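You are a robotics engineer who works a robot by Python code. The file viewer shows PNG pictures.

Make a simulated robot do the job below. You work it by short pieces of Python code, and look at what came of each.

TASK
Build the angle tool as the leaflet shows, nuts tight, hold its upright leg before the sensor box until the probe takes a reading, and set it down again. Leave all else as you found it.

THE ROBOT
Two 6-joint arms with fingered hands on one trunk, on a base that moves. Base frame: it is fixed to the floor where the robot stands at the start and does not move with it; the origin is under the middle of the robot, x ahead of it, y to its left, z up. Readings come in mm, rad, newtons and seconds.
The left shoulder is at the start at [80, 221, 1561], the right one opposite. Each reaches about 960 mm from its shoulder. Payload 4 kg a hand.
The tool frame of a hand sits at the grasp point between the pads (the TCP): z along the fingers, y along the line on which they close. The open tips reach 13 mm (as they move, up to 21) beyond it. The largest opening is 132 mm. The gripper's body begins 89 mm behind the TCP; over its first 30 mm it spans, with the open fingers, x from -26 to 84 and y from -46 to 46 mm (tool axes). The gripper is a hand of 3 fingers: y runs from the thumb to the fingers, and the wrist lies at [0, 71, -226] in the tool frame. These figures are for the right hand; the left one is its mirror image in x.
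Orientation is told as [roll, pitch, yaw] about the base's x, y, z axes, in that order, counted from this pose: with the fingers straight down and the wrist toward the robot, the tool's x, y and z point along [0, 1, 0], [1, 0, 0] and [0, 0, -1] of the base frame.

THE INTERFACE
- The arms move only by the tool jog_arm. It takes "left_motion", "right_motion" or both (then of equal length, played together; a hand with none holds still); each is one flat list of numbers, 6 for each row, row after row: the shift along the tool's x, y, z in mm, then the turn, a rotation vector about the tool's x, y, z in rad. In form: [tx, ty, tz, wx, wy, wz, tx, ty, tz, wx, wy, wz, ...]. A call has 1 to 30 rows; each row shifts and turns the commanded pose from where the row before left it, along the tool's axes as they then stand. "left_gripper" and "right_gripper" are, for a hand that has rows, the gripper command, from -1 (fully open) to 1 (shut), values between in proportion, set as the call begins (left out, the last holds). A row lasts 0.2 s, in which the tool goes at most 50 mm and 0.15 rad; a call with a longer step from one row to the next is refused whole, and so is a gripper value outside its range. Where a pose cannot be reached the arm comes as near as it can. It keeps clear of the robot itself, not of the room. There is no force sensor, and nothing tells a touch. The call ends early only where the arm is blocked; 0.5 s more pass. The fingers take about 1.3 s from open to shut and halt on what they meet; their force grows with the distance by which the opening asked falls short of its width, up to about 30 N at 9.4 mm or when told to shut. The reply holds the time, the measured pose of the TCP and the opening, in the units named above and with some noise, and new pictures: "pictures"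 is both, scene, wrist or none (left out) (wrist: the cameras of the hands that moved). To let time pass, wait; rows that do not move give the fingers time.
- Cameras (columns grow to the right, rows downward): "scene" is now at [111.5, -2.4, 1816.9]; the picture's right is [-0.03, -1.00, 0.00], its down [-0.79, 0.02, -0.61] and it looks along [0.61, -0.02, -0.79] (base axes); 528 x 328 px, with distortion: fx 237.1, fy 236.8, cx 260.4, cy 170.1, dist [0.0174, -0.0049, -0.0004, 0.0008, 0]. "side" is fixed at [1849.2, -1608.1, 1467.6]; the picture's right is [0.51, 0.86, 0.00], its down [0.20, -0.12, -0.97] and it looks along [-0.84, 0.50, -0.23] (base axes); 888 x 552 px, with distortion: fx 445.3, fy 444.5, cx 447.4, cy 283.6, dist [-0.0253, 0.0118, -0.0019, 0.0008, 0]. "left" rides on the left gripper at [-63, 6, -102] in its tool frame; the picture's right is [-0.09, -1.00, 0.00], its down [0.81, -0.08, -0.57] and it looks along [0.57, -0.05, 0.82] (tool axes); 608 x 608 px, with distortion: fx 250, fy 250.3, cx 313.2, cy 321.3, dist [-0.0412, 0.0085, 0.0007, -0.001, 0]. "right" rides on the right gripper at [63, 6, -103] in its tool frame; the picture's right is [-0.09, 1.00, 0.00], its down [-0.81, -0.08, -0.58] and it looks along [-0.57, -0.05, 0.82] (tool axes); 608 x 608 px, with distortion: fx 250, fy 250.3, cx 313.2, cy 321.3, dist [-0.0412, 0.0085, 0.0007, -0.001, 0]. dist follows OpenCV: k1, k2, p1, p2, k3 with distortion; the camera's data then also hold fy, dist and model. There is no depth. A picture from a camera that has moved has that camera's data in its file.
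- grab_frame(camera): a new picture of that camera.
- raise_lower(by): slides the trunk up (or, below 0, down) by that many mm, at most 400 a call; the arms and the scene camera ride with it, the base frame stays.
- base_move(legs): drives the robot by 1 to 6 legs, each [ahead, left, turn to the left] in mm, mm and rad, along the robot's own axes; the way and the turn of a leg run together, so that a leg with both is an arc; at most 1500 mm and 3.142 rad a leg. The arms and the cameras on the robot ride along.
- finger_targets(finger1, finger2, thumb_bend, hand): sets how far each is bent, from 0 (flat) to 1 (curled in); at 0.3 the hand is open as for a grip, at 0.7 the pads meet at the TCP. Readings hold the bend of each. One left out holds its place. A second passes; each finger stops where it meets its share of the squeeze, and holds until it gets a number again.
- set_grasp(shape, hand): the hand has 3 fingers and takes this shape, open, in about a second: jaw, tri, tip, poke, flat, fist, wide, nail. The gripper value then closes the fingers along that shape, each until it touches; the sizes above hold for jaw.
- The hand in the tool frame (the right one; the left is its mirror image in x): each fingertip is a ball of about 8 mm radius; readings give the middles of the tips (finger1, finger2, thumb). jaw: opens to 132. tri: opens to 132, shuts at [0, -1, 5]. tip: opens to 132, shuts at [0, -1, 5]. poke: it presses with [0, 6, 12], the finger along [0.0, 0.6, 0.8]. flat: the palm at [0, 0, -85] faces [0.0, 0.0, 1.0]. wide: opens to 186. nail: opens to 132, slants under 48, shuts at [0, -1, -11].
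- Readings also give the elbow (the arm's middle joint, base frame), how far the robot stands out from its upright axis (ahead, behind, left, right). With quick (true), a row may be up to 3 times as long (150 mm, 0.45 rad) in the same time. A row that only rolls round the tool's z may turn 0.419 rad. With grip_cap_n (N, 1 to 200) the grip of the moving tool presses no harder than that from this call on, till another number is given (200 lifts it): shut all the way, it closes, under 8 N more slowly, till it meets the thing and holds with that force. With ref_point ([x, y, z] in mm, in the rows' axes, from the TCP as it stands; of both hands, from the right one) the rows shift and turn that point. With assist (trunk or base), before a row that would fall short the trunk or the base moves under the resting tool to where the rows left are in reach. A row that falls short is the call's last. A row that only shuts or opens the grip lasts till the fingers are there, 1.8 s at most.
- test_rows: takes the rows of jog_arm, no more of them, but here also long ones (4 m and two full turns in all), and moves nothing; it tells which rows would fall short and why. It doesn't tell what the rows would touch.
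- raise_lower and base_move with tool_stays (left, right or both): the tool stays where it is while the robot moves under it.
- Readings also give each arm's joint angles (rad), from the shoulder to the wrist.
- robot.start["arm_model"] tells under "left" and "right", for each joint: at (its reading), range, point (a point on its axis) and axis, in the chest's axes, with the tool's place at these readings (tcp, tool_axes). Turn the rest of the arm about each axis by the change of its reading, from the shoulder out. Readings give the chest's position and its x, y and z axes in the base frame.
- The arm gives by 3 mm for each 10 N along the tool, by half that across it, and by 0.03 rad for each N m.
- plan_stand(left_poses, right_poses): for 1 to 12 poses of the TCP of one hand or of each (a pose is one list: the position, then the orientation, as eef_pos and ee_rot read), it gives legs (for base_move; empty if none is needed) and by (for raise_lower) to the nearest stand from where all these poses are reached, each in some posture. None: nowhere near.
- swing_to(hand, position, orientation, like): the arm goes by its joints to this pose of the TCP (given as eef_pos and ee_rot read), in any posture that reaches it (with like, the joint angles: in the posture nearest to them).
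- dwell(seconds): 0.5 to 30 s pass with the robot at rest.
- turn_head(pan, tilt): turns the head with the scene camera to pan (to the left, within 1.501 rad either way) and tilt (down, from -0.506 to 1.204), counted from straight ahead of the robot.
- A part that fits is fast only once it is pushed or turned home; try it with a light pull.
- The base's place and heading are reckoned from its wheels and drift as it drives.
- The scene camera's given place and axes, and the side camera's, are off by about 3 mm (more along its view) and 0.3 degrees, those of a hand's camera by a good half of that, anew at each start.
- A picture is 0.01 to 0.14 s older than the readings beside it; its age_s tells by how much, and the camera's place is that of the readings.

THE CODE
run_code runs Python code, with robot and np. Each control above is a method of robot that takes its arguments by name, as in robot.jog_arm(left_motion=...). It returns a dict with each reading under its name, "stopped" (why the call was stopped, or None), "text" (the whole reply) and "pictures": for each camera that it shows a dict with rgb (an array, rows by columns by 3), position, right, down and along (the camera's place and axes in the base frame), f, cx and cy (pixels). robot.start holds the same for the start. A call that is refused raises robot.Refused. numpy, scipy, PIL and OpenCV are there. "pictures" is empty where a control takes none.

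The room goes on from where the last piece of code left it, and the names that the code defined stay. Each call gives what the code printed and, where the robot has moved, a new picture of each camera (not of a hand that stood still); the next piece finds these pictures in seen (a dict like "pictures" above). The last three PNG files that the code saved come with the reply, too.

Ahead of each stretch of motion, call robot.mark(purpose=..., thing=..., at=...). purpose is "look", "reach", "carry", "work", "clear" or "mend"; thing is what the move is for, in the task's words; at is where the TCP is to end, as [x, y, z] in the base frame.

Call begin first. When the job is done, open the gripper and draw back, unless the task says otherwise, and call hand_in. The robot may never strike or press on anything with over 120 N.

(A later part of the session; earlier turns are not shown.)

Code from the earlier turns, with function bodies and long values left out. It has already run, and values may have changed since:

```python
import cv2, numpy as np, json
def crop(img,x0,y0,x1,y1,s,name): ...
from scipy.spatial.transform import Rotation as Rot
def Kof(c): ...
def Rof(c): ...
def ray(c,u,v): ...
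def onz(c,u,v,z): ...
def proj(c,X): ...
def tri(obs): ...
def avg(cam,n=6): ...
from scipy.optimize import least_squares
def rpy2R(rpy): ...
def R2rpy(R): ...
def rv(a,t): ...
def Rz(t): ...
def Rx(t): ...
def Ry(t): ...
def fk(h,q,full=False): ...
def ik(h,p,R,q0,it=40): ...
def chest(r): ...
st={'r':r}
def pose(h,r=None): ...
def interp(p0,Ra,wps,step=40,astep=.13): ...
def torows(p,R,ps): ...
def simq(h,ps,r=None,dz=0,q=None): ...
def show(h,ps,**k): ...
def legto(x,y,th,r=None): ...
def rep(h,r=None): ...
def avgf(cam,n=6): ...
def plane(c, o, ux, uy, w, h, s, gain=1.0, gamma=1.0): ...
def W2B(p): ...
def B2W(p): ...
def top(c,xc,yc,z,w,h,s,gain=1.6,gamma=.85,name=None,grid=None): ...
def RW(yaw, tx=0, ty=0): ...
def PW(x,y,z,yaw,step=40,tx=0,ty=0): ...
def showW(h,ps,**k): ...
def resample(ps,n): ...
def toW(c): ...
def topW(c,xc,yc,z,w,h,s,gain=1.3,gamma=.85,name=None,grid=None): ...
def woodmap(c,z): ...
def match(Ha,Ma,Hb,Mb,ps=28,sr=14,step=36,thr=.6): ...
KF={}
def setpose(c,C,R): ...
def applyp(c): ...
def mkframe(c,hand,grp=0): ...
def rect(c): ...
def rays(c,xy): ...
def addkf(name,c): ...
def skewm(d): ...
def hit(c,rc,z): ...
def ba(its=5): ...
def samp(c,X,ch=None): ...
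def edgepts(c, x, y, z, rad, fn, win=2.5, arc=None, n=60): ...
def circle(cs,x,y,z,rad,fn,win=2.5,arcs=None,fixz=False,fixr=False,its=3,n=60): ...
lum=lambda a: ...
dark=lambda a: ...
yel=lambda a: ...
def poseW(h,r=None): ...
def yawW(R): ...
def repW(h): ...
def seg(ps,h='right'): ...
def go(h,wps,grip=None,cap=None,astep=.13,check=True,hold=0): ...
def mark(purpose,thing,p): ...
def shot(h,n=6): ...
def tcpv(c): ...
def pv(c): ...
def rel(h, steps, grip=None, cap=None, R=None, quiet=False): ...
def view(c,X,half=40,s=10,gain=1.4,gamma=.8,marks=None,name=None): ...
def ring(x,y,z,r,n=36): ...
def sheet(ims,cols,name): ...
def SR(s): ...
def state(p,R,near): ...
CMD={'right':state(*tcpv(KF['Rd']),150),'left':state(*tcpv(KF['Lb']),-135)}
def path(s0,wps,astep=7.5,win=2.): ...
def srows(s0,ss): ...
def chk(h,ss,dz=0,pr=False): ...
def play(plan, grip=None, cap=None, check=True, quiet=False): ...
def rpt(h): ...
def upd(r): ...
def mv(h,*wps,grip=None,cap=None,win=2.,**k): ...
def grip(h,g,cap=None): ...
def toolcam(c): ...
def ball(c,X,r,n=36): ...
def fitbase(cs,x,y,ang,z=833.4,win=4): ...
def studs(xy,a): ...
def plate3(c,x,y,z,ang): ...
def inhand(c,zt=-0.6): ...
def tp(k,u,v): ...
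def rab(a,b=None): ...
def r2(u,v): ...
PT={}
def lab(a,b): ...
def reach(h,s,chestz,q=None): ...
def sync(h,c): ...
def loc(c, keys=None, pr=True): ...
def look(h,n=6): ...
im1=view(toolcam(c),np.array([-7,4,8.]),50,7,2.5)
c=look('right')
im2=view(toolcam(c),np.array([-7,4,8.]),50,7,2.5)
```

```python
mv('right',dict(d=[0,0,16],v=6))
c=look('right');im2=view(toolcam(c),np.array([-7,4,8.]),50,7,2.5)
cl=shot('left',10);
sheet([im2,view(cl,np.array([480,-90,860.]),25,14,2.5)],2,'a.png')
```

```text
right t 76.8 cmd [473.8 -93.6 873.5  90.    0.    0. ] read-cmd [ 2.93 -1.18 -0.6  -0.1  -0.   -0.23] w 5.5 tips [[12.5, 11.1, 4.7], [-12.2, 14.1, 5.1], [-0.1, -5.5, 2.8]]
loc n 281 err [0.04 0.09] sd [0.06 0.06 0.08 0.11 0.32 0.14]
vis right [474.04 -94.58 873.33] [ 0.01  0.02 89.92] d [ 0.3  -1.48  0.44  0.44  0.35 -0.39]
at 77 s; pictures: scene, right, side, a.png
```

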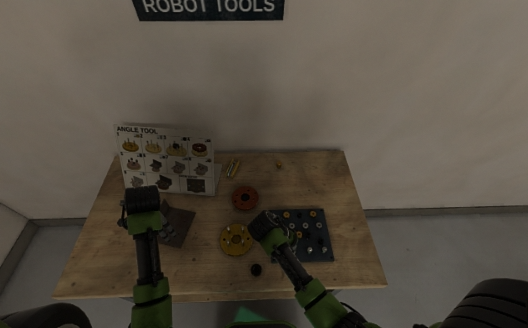

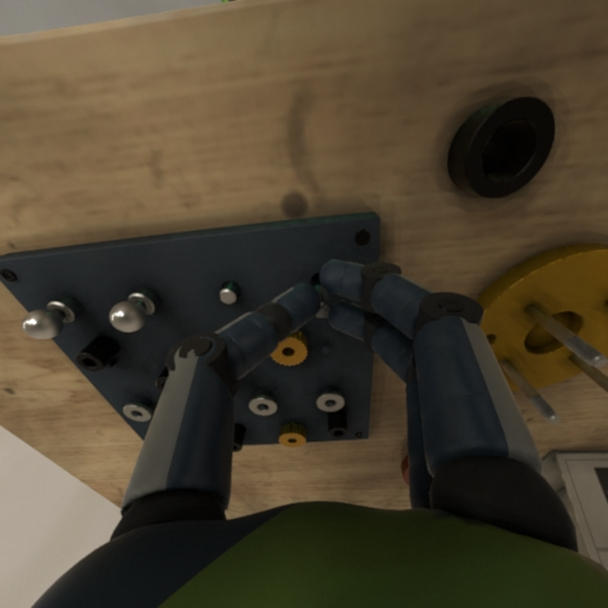

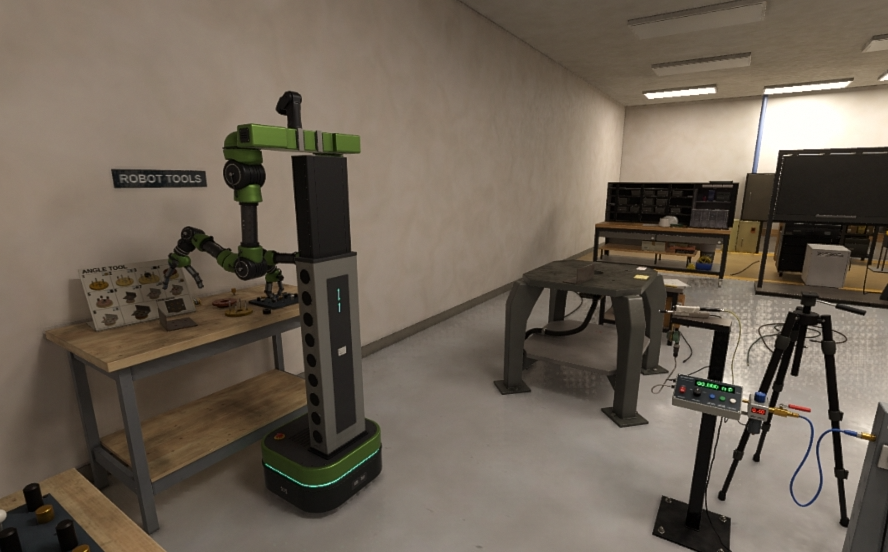

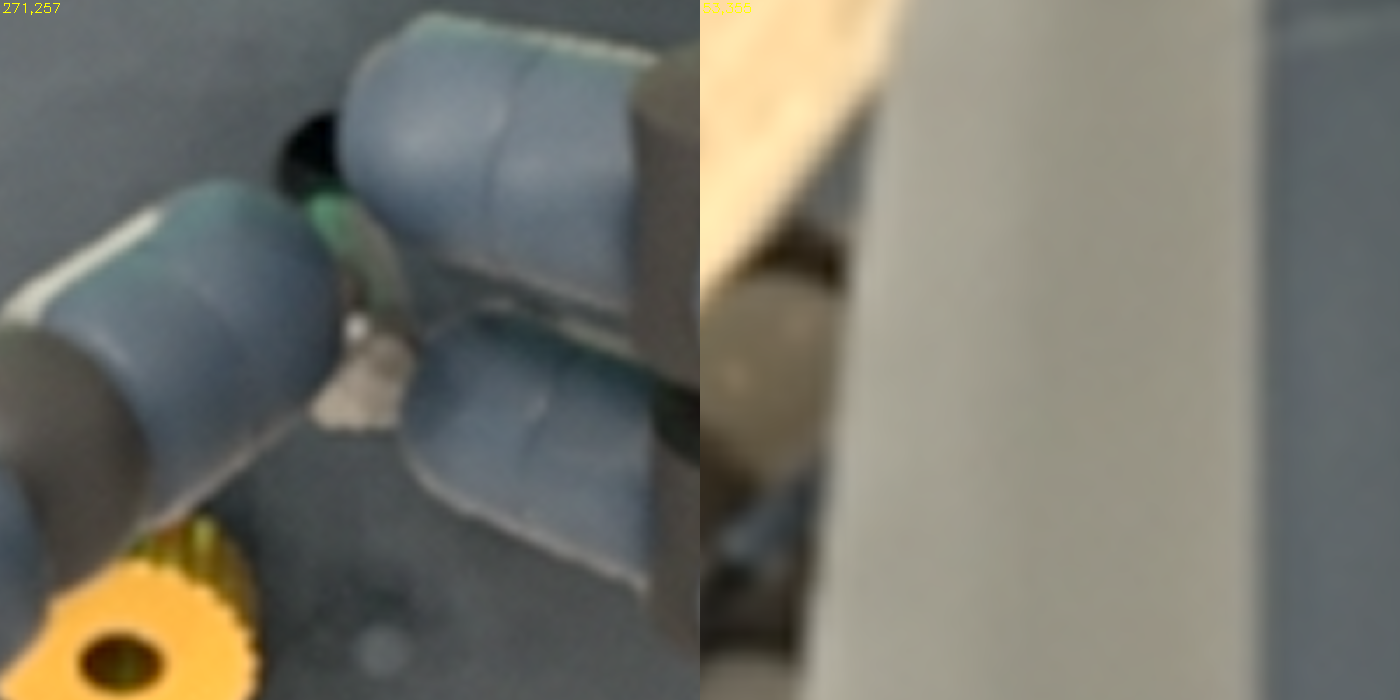

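```python
sync('right',c);sync('left',KF['Lc'])
def tcp_for(X,inh,s):
    # TCP position that puts the tool-frame point inh at X
    return np.array(X,float)-SR(s)@np.array(inh,float)
pR=tcp_for([539.4,128.3,862],[-7.5,5,6],[0,0,0,105,0,0]);print(pR)
plR=path(CMD['right'],[dict(p=[485,-50,918,118]),dict(p=[pR[0],pR[1]-8,920,118]),dict(p=[pR[0],pR[1],900,105],v=15),dict(z=872,v=14)])
plL=path(CMD['left'],[dict(p=[520,245,905,-178,-25,0],v=14)])
print(chk('right',plR),chk('left',plL),len(plR),len(plL),SR(plL[-1]))
```

```text
[533.45 121.53 868.  ]
[ 541.47  329.7  1007.89 -136.57   -0.65    0.22] [ 0.19 -0.04  2.07 -0.35 -1.43 -2.63] 0.0
[ 539.84  323.28 1000.09 -139.71   -2.49    0.21] [ 0.2  -0.06  2.07 -0.29 -1.41 -2.67] 0.0
[ 537.63  314.58  989.53 -143.96   -4.99    0.18] [ 0.22 -0.08  2.06 -0.2  -1.37 -2.73] 0.0
[ 535.43  305.89  978.96 -148.22   -7.49    0.16] [ 0.24 -0.09  2.05 -0.1  -1.33 -2.79] 0.0
[ 533.23  297.19  968.4  -152.47  -10.      0.14] [ 0.26 -0.11  2.03 -0.01 -1.29 -2.87] 0.0
[ 531.02  288.49  957.83 -156.73  -12.5     0.12] [ 0.28 -0.12  2.01  0.09 -1.25 -2.94] 0.0
[ 528.82  279.79  947.26 -160.98  -15.      0.09] [ 0.3  -0.14  1.98  0.19 -1.22 -3.  ] 6.1
[ 526.61  271.09  936.7  -165.24  -17.5     0.07] [ 0.32 -0.15  1.95  0.29 -1.19 -3.  ] 26.3
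[ 524.41  262.4   926.13 -169.49  -20.      0.05] [ 0.34 -0.15  1.91  0.39 -1.17 -3.  ] 47.9
[ 522.2   253.7   915.57 -173.75  -22.5     0.02] [ 0.37 -0.15  1.87  0.5  -1.16 -3.  ] 70.6
[ 520.58  247.28  907.77 -176.89  -24.35    0.01] [ 0.38 -0.15  1.83  0.58 -1.16 -3.  ] 87.9
[ 520.  245.  905. -178.  -25.    0.] [ 0.39 -0.14  1.82  0.61 -1.16 -3.  ] 94.2
0.037345008573929535 94.17480831552943 14 12 [[ 0.03 -1.    0.  ]
 [-0.91 -0.03 -0.42]
 [ 0.42  0.01 -0.91]]
at 77 s; pictures: none, as the robot has not moved
```

```python
plL=path(CMD['left'],[dict(p=[492,245,905,-148,-24,-8],v=12)])
print(chk('left',plL))
play({'right':plR,'left':plL})
c=look('right');cl=shot('left',10);addkf('Ld',cl);addkf('Ro',c);ba();pv(c);pv(cl)
HL=np.array([539.4,128.3,833.4])
sheet([view(c,HL+[0,0,12],45,8,2.2,marks=[ring(*HL,5.2)]),view(cl,HL+[0,0,15],30,12,2.2,marks=[ring(*HL,5.2)])],2,'a.png')
```

```text
0.03822377265127029
right t 80.1 cmd [533.45 121.53 872.   105.    -0.02   0.01] read-cmd [ 0.48  1.33 -2.2   0.02 -0.08  0.14] w 5.5 tips [[12.5, 11.1, 4.7], [-12.2, 14.1, 5.1], [-0.1, -5.5, 2.8]]
left t 80.1 cmd [ 492.  245.  905. -148.  -24.   -8.] read-cmd [-0.15 -0.39  1.1   0.13  0.27 -0.18] w 131.9 tips [[-11.8, 74.0, 5.1], [12.4, 73.8, 5.2], [-0.4, -75.3, 4.1]]
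loc n 363 err [0.04 0.1 ] sd [0.07 0.09 0.05 0.29 0.31 0.24]
vis right [532.73 122.18 871.15] [  0.2    0.1  105.07] d [ 0.09 -0.37 -0.05  0.97  0.18  0.48]
z 820.14 +- 1.03 med err [0.03, 0.08] n 3744
left [-0.27 -1.   -0.1  -0.51  0.26 -3.54] [0.69 0.85 0.89 1.22 1.28 1.3 ]
right [-0.08  0.87 -0.05 -0.6  -0.08  0.96] [0.43 0.69 0.85 0.64 0.79 0.93]
vis right [532.74 122.27 871.21] [  0.21   0.12 105.07] d [ 0.11 -0.24  0.02  0.62  0.29  0.53]
vis left [492.62 245.13 905.97] [  24.37   -6.04 -147.47] d [-0.29 -0.    0.33 -1.21 -1.33  1.04]
at 80 s; pictures: scene, right, left, side, a.png
```

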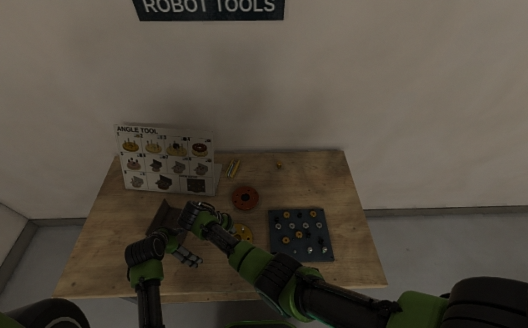

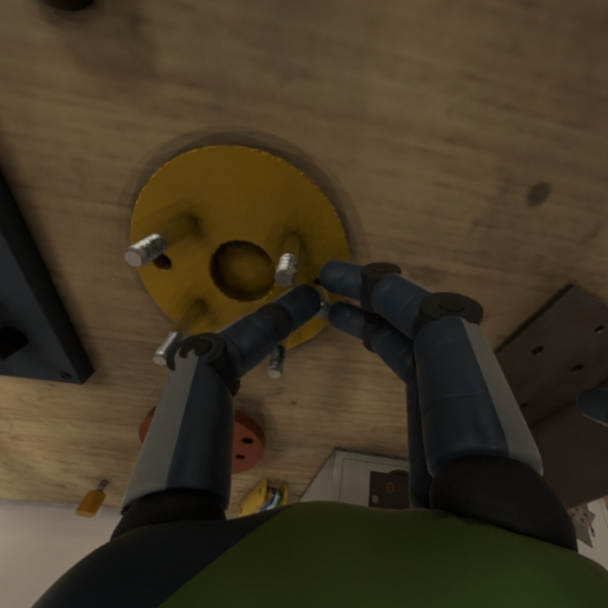

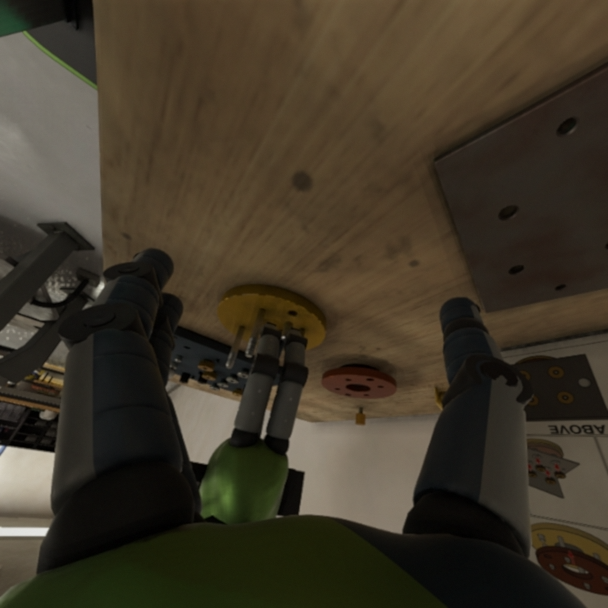

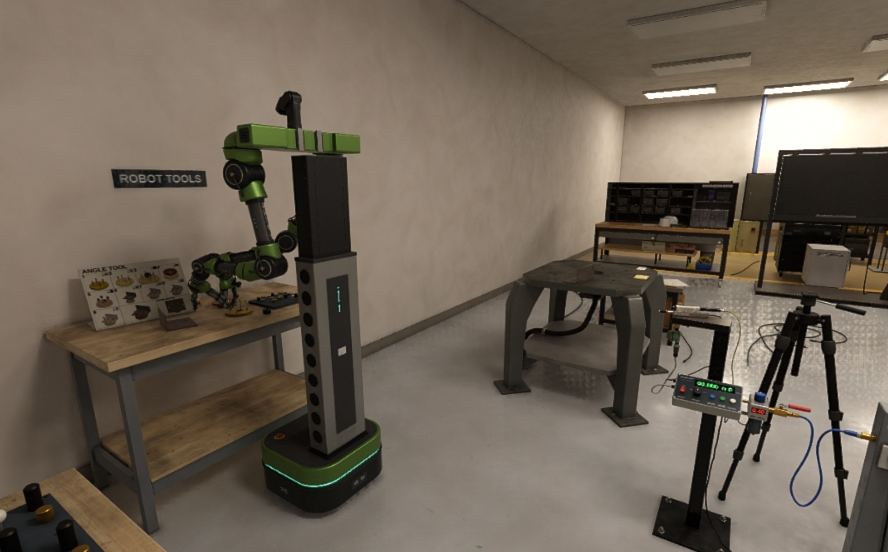

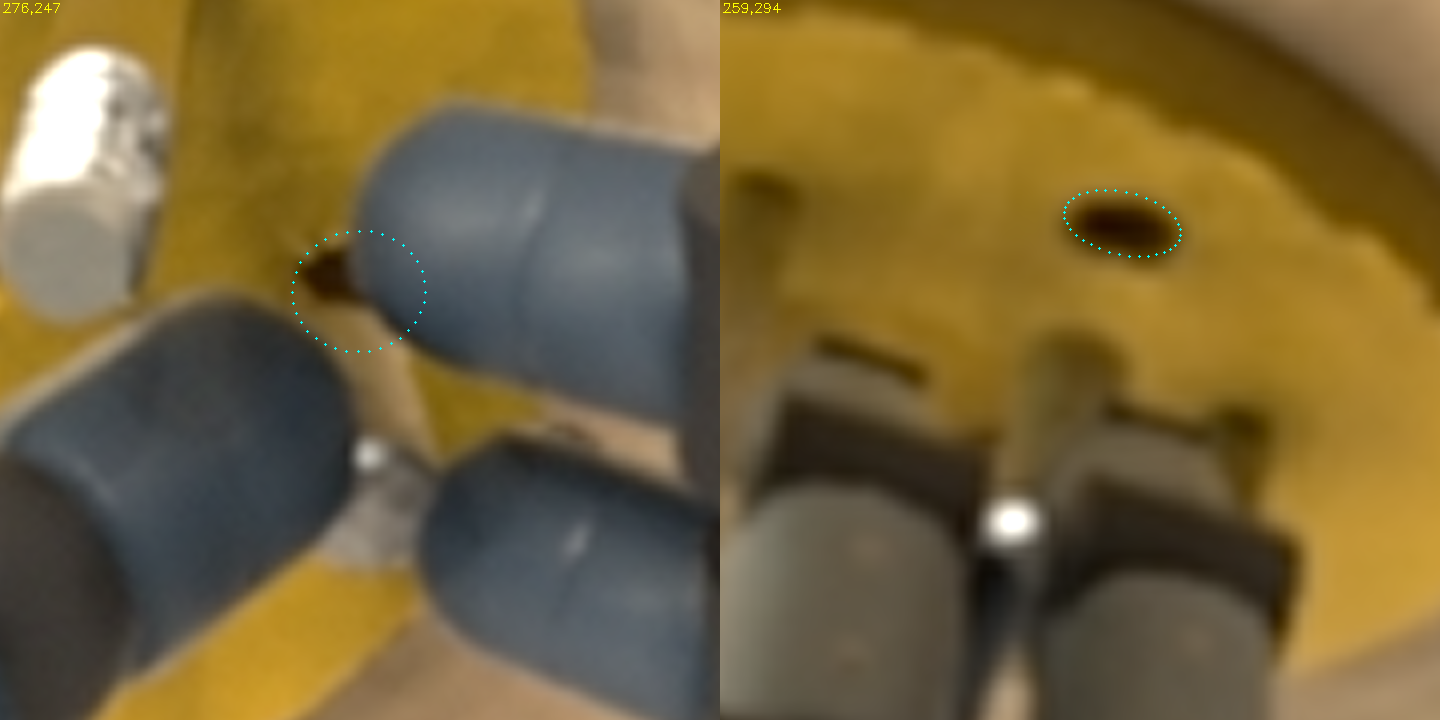

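```python
def px(u0,v0,s,x,y): return (u0+(x-(s-1)/2)/s,v0+(y-(s-1)/2)/s)
def cyl(T,B,r,c,n=30):
    a=(T-B)/np.linalg.norm(T-B);u=np.cross(a,[1,0,0.]);u/=np.linalg.norm(u);v=np.cross(a,u);t=np.linspace(0,2*np.pi,n,endpoint=False);o=r*(np.cos(t)[:,None]*u+np.sin(t)[:,None]*v)
    d=np.cross(a,T-c['position']);d*=r/np.linalg.norm(d);l=np.linspace(0,1,12)[:,None]*(T-B)+B
    return np.vstack([T+o,B+o,l+d,l-d])
def linedist(c,uv,T,B):
    o,d=ray(c,*uv);n=np.cross(d,T-B);n/=np.linalg.norm(n);return abs((T-o)@n)
def ptdist(c,uv,X):
    o,d=ray(c,*uv);return np.cross(X-o,d)
p,R=tcpv(c)
def res(x):
    T,B=x[:3],x[3:]
    return np.r_[ptdist(c,px(276,247,8,362,508),T),(T[2]-(p[2]-5.7)),[linedist(c,px(276,247,8,*q),T,B)-5 for q in ((434,465),(402,345))],
      ptdist(cl,px(259,294,12,1070-720,365),B),[.5*(linedist(cl,px(259,294,12,q[0]-720,q[1]),T,B)-5) for q in ((1010,385),(1000,450))]]
s=least_squares(res,[539,128,865,539,126,845]);T,B=s.x[:3],s.x[3:];print(T,B,np.linalg.norm(T-B),s.fun)
sheet([view(c,HL+[0,0,12],45,8,2.2,marks=[cyl(T,B,5,c)]),view(cl,HL+[0,0,15],30,12,2.2,marks=[cyl(T,B,5,cl)])],2,'a.png')
print(circle([KF['Rk'],KF['Rl'],cl],*HL,5.2,lum,fixz=True))
```

```text
[539.02 127.81 865.48] [538.69 126.18 847.51] 18.044506116758203 [-0.08  0.02 -0.05 -0.03  0.1  -0.01 -0.02  0.03 -0.06 -0.09 -0.15]
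[539.92 128.31 833.4    5.14   0.22 180.  ]
at 80 s; pictures: a.png
```

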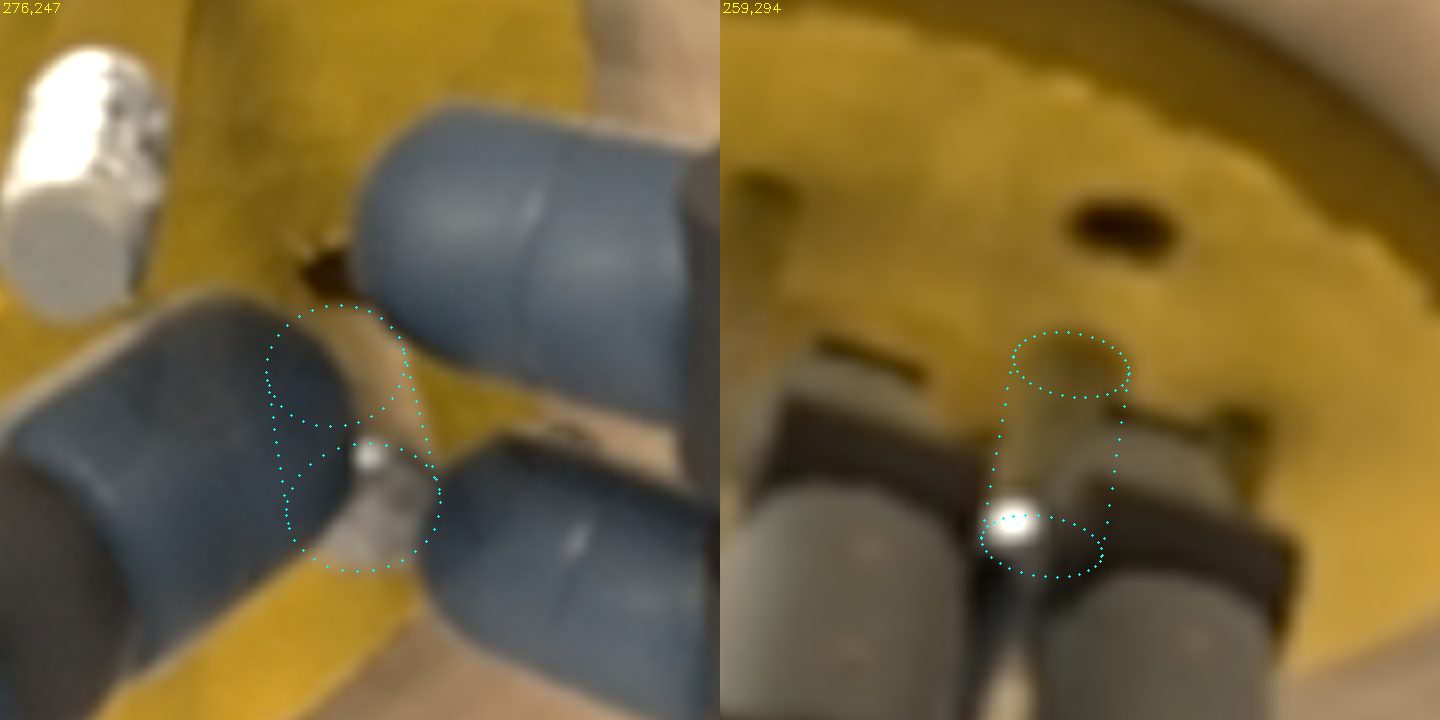

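```python
def aim(c,X,tgt,axis=None,dyaw=0):
    p,R=tcpv(c);Q=np.eye(3)
    if axis is not None:
        a=np.array(axis)/np.linalg.norm(axis);w=np.cross(a,[0,0,1.]);Q=Rot.from_rotvec(w/np.linalg.norm(w)*np.arccos(a[2])).as_matrix()
    Q=Rz(np.radians(dyaw))@Q
    return state(np.array(tgt)-Q@(X-p),Q@R,CMD[c['hand']][3]+dyaw)
p,R=tcpv(c);Tt,Bt=R.T@(T-p),R.T@(B-p)
HL=np.array([539.8,128.3,833.4])
sync('right',c);s=aim(c,B,HL+[0,0,3.5],T-B);print(s)
mv('right',dict(p=s,v=5,a=2.5))
c=look('right');cl=shot('left',10);cl['d']=KF['Ld']['d'];cl['C0']=KF['Ld']['C0'];cl['R0']=KF['Ld']['R0'];applyp(cl)
p,R=tcpv(c);T,B=p+R@Tt,p+R@Bt;print(T,B)
sheet([view(c,HL+[0,0,8],45,8,2.2,marks=[cyl(T,B,5,c),(ring(*HL,5.2),(255,0,0))]),view(cl,HL+[0,0,10],30,12,2.2,marks=[cyl(T,B,5,cl),(ring(*HL,5.2),(255,0,0))])],2,'a.png')
```

```text
[533.42 122.28 860.03 105.11   5.02  -0.88]
right t 81.4 cmd [533.42 122.28 860.03 105.11   5.02  -0.88] read-cmd [2.12 0.62 0.07 0.03 0.01 0.05] w 5.5 tips [[12.5, 11.1, 4.7], [-12.2, 14.1, 5.1], [-0.1, -5.5, 2.8]]
loc n 427 err [0.04 0.1 ] sd [0.05 0.06 0.05 0.17 0.24 0.18]
vis right [534.24 122.12 861.11] [ -2.07  -4.56 105.12] d [-0.19 -1.1   0.34  0.97 -2.08  1.62]
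[540.62 128.14 856.  ] [540.59 128.11 837.96]
at 81 s; pictures: scene, right, side, a.png
```

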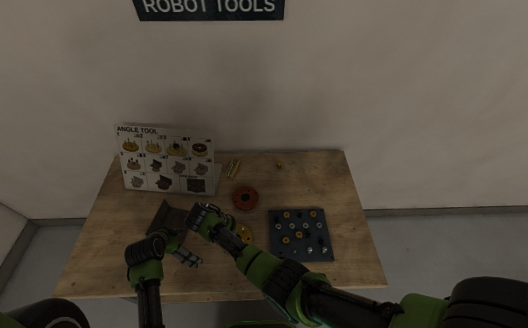

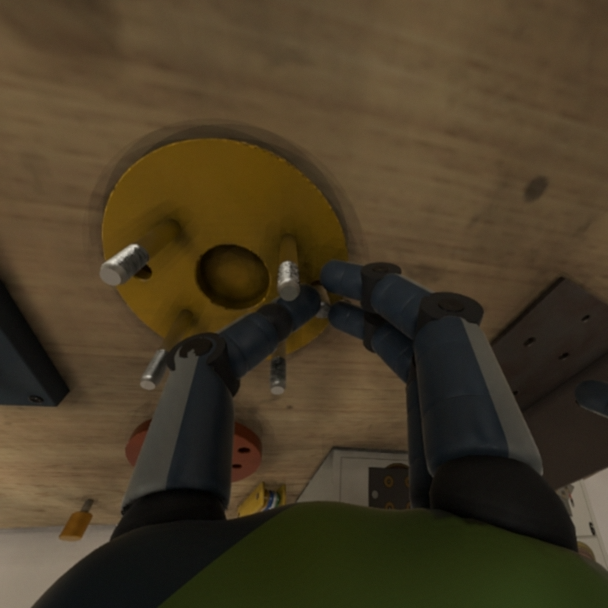

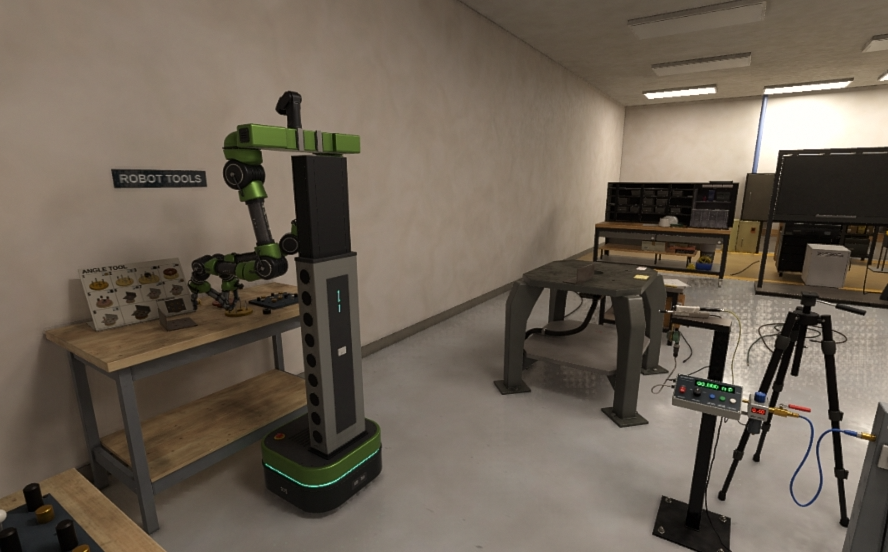

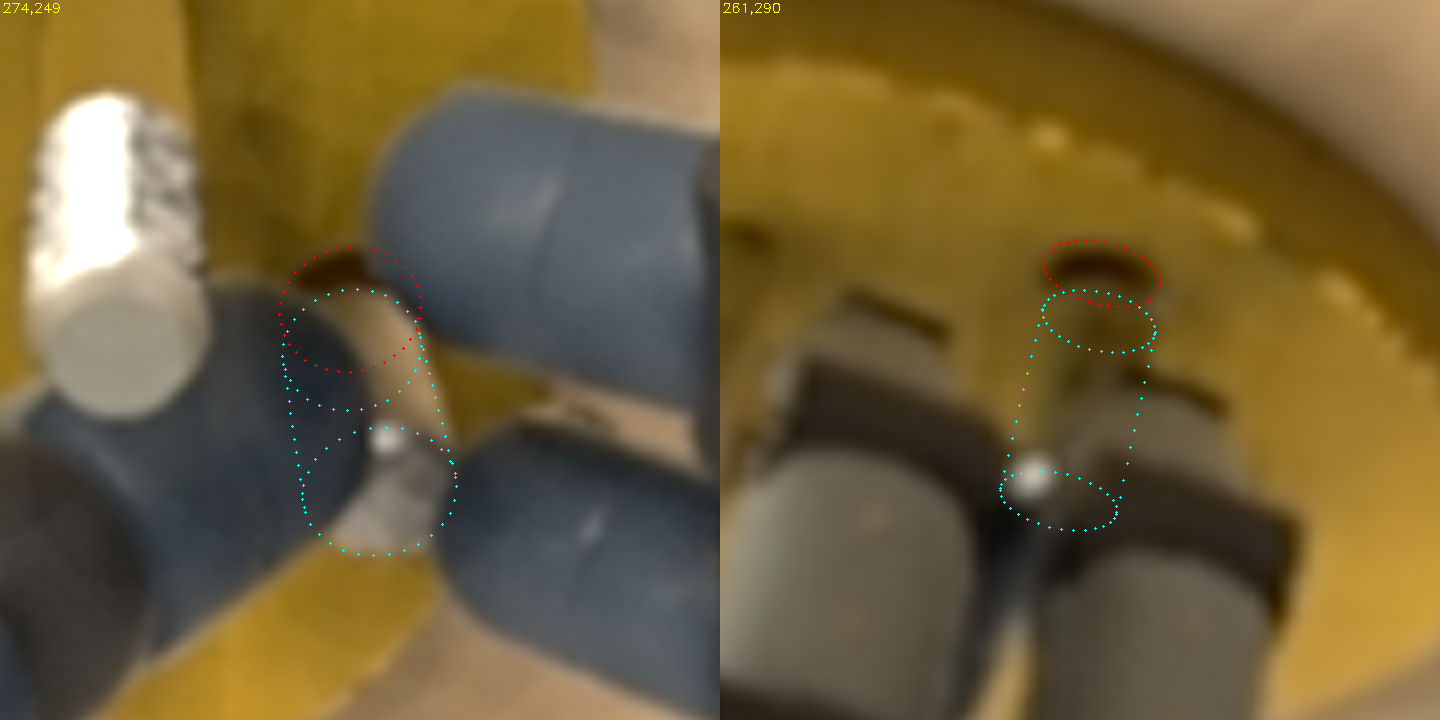

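```python
def still(h,ref,n=10):
    cl=shot(h,n);cl['d']=ref['d'].copy();cl['C0']=ref['C0'];cl['R0']=ref['R0'];applyp(cl);return cl
mark('work','dowel pin',[533.4,122.3,850])
mv('right',dict(d=[-.8,.2,-1.5],v=2),dict(d=[0,0,-5.5],v=2),win=1.)
c=look('right');cl=still('left',KF['Ld'])
p,R=tcpv(c);T,B=p+R@Tt,p+R@Bt;print(T,B)
sheet([view(c,HL+[0,0,8],45,8,2.2,marks=[cyl(T,B,5,c),(ring(*HL,5.2),(255,0,0))]),view(cl,HL+[0,0,10],30,12,2.2,marks=[cyl(T,B,5,cl),(ring(*HL,5.2),(255,0,0))])],2,'a.png')
```

```text
right t 83.1 cmd [532.62 122.48 853.03 105.11   5.02  -0.88] read-cmd [ 2.03  0.45 -0.03 -0.03  0.08  0.  ] w 5.5 tips [[12.5, 11.1, 4.7], [-12.2, 14.1, 5.1], [-0.1, -5.5, 2.8]]
loc n 382 err [0.05 0.11] sd [0.05 0.07 0.05 0.17 0.26 0.2 ]
vis right [533.81 121.99 853.83] [ -2.06  -4.73 105.13] d [-1.19 -1.27  1.06 -0.57 -1.06 -0.66]
[540.18 128.02 848.74] [540.14 128.05 830.69]
at 83 s; pictures: scene, right, side, a.png
```

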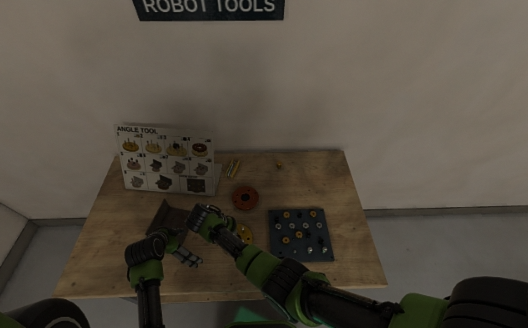

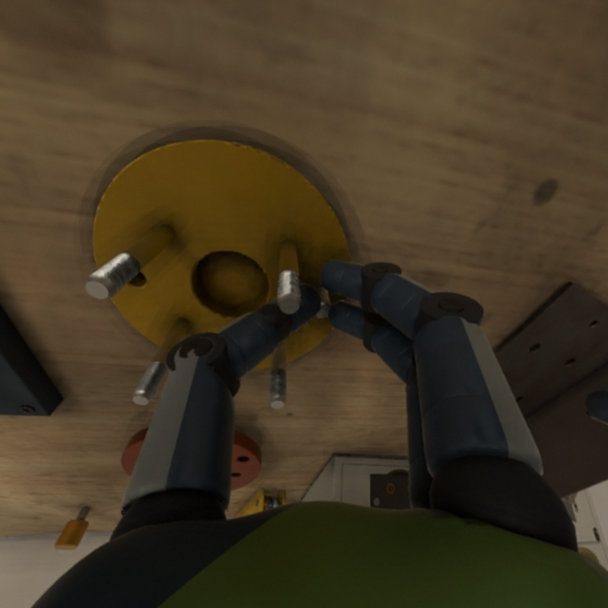

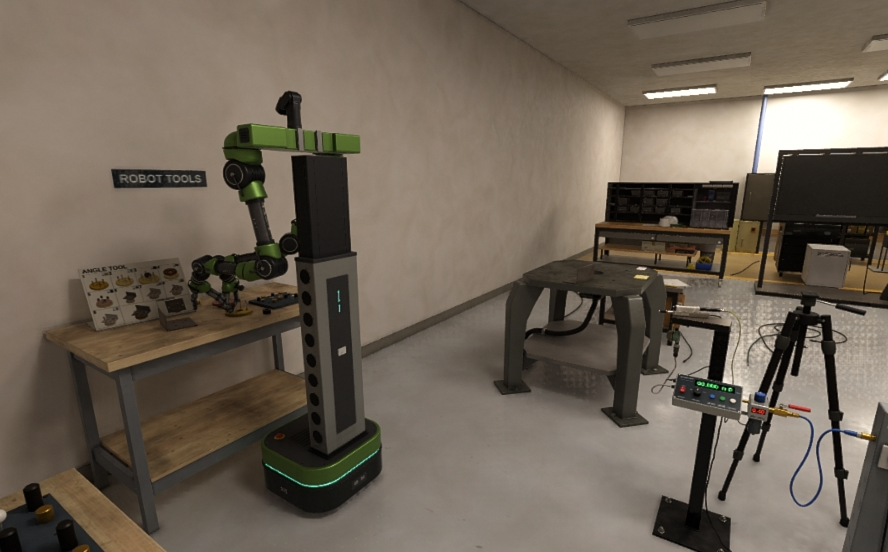

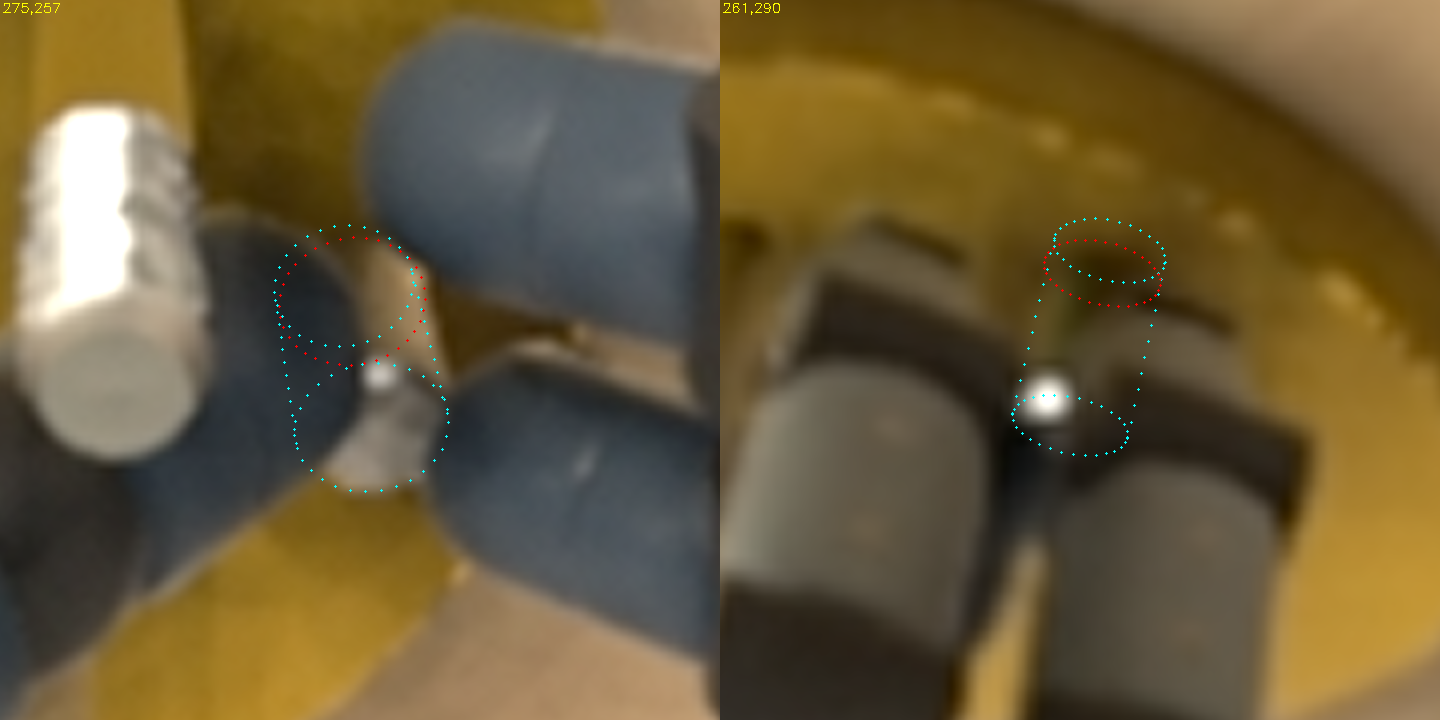

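```python
mv('right',dict(d=[-.2,0,-6.5],v=2.2),win=1.)
c=look('right');cl=still('left',KF['Ld'])
p,R=tcpv(c);T,B=p+R@Tt,p+R@Bt;print(T,B)
sheet([view(c,HL+[0,0,8],45,8,2.2,marks=[cyl(T,B,5,c),(ring(*HL,5.2),(255,0,0))]),view(cl,HL+[0,0,10],30,12,2.2,marks=[cyl(T,B,5,cl),(ring(*HL,5.2),(255,0,0))])],2,'a.png')
```

```text
right t 84.2 cmd [532.42 122.48 846.53 105.11   5.02  -0.88] read-cmd [ 2.89  1.68  2.07 -0.14  0.16 -0.1 ] w 5.4 tips [[12.5, 11.1, 4.7], [-10.9, 13.0, 4.4], [-0.1, -5.5, 2.8]]
loc n 352 err [0.04 0.12] sd [0.05 0.07 0.06 0.18 0.28 0.23]
vis right [533.84 122.62 848.82] [ -2.15  -4.73 105.08] d [-0.64 -0.2  -0.65  1.21  0.46  0.84]
[540.23 128.64 843.74] [540.22 128.68 825.7 ]
at 84 s; pictures: scene, right, side, a.png
```

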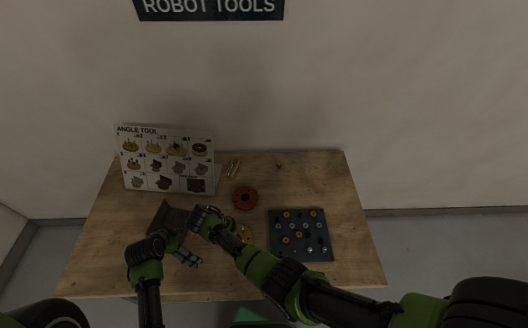

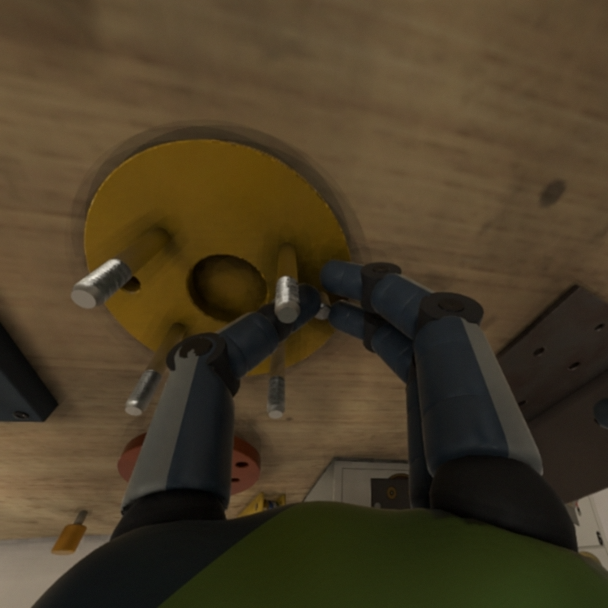

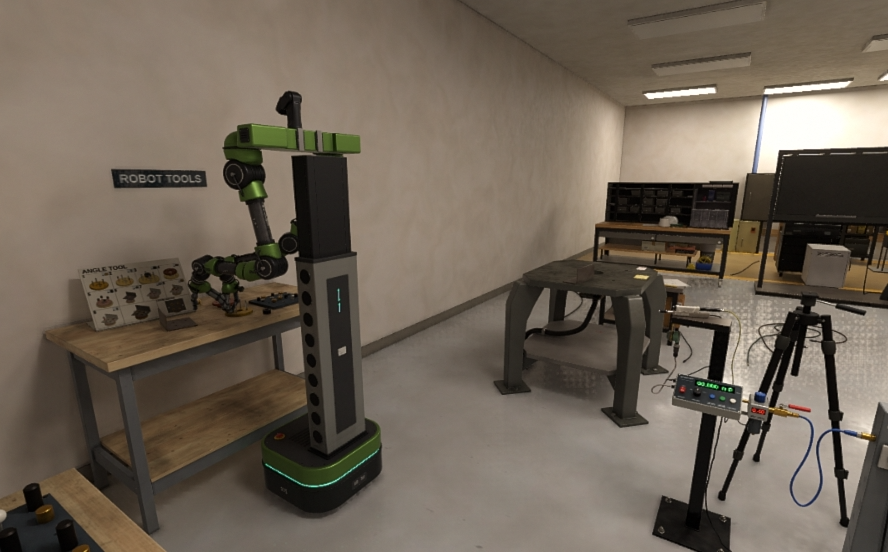

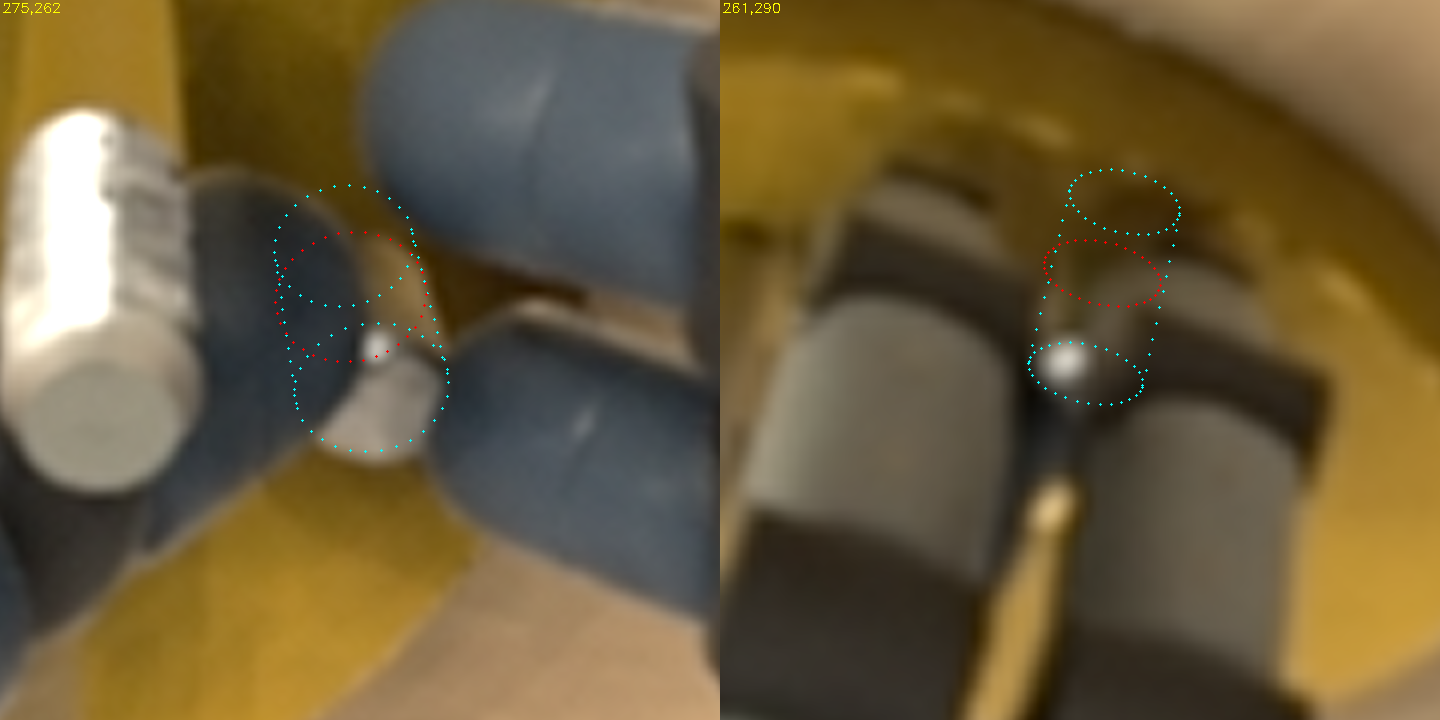

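```python
VOFF={'right':np.array([-.7,1.5,1.3])}
play({'right':[CMD['right']+[0,0,2.5,0,0,0]]},{'right':0.74},200,check=False)
tip=np.array(st['r']['right_fingertips'][2])+VOFF['right'];print(tip)
mv('right',dict(d=[0,0,16],v=10),win=1.)
c=look('right');cl=still('left',KF['Ld'])
print(circle(c,*HL[:2],845,4.9,lambda a:-a[...,2],fixr=True),st['r']['right_fingertips'])
sheet([view(c,HL+[0,0,8],45,8,2.2,marks=[ring(*HL[:2],845,4.3),(ring(*HL,5.2),(255,0,0))]),view(cl,HL+[0,0,10],30,12,2.2,marks=[ring(*HL[:2],845,4.3),(ring(*HL,5.2),(255,0,0))])],2,'a.png')
```

```text
right t 85.0 cmd [532.42 122.48 849.03 105.11   5.02  -0.88] read-cmd [ 2.76  1.64 -0.23 -0.08  0.02 -0.02] w 13.2 tips [[12.1, 14.7, 3.9], [-12.0, 17.6, 4.6], [-0.1, -9.9, 2.9]]
[-0.8 -8.4  4.2]
right t 86.1 cmd [532.42 122.48 865.03 105.11   5.02  -0.88] read-cmd [ 3.02  1.27 -0.43 -0.08  0.02 -0.02] w 15.8 tips [[12.3, 16.0, 4.2], [-11.5, 15.7, 5.6], [-0.2, -17.4, 3.9]]
loc n 446 err [0.04 0.1 ] sd [0.05 0.06 0.05 0.16 0.25 0.17]
vis right [533.27 123.37 864.91] [ -2.1   -4.72 105.11] d [-0.13 -1.   -0.09  0.39 -0.66  0.84]
[538.53 127.86 846.7    4.9    0.12  60.  ] [[12.3, 16.0, 4.2], [-11.5, 15.7, 5.6], [-0.2, -17.4, 3.9]]
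at 86 s; pictures: scene, right, side, a.png
```

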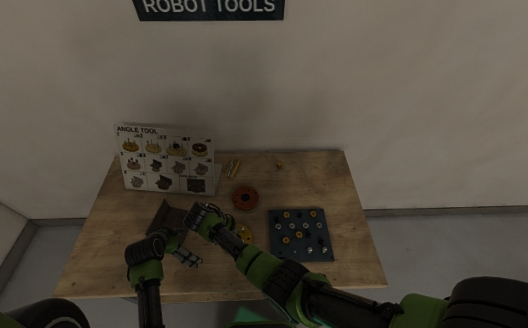

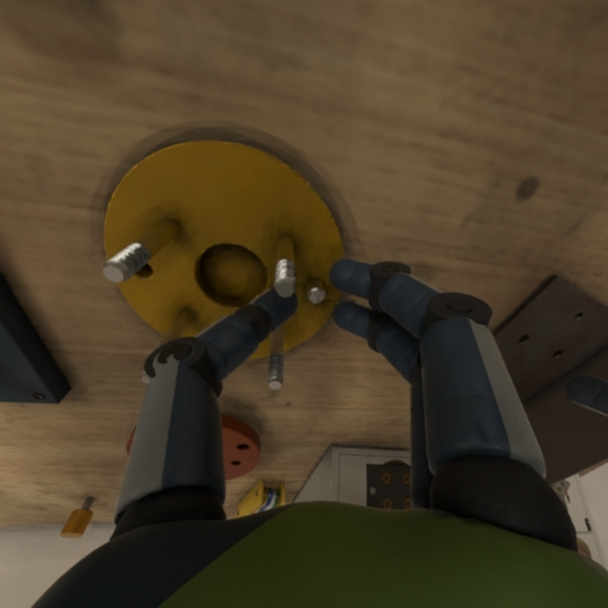

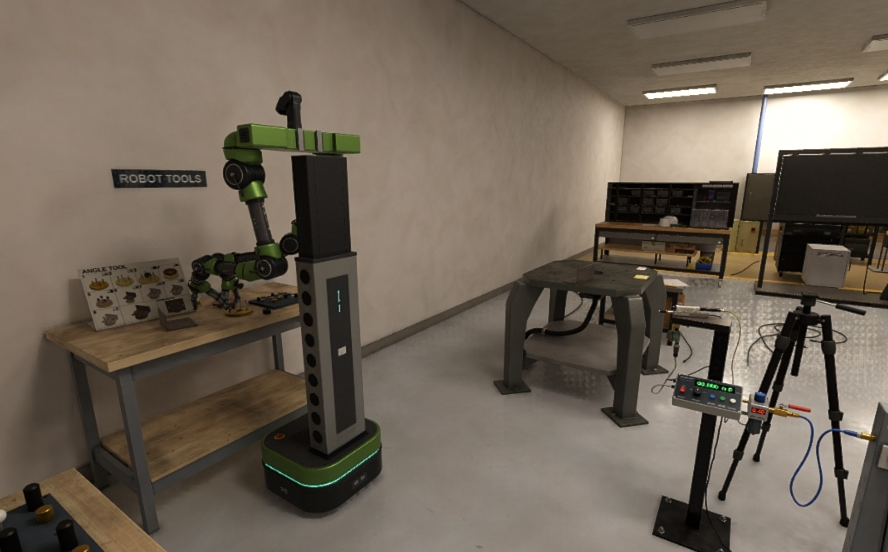

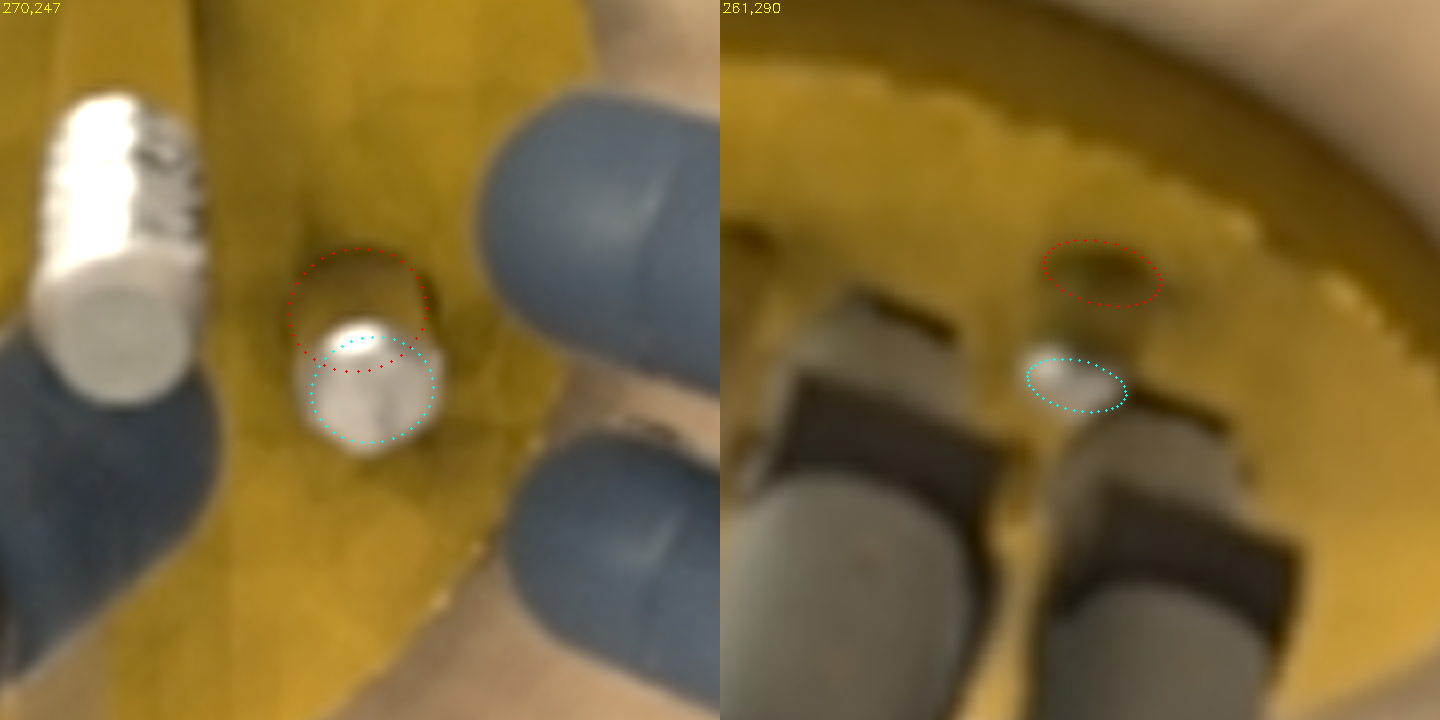

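```python
sync('right',c)
tip=np.array(st['r']['right_fingertips'][2])+VOFF['right']+[0,-.7,0]
s=np.r_[0,0,0,105,0,0.];s[:3]=tcp_for([539.8,128.3,858],tip,s);print(s)
mv('right',dict(p=s,v=10,a=3),dict(d=[0,0,-12],v=4))
c=look('right');cl=still('left',KF['Ld'])
sheet([view(c,HL+[0,0,8],45,8,2.2,marks=[ring(*HL[:2],845,4.3),(ring(*HL,5.2),(255,0,0))]),view(cl,HL+[0,0,10],30,12,2.2,marks=[ring(*HL[:2],845,4.3),(ring(*HL,5.2),(255,0,0))])],2,'a.png')
```

```text
[534.63 144.1  863.2  105.     0.     0.  ]
right t 88.1 cmd [534.63 144.1  851.2  105.     0.     0.  ] read-cmd [ 3.38 -0.26  6.8  -0.03 -0.64 -0.71] w 19.3 tips [[11.5, 17.6, 4.8], [-11.5, 15.7, 5.6], [-0.2, -17.7, 2.9]]
loc n 415 err [0.04 0.11] sd [0.05 0.06 0.06 0.16 0.29 0.2 ]
vis right [536.46 143.47 859.01] [ -0.49   0.84 104.96] d [-0.91 -1.3  -0.23  1.41 -0.62 -0.27]
at 88 s; pictures: scene, right, side, a.png
```

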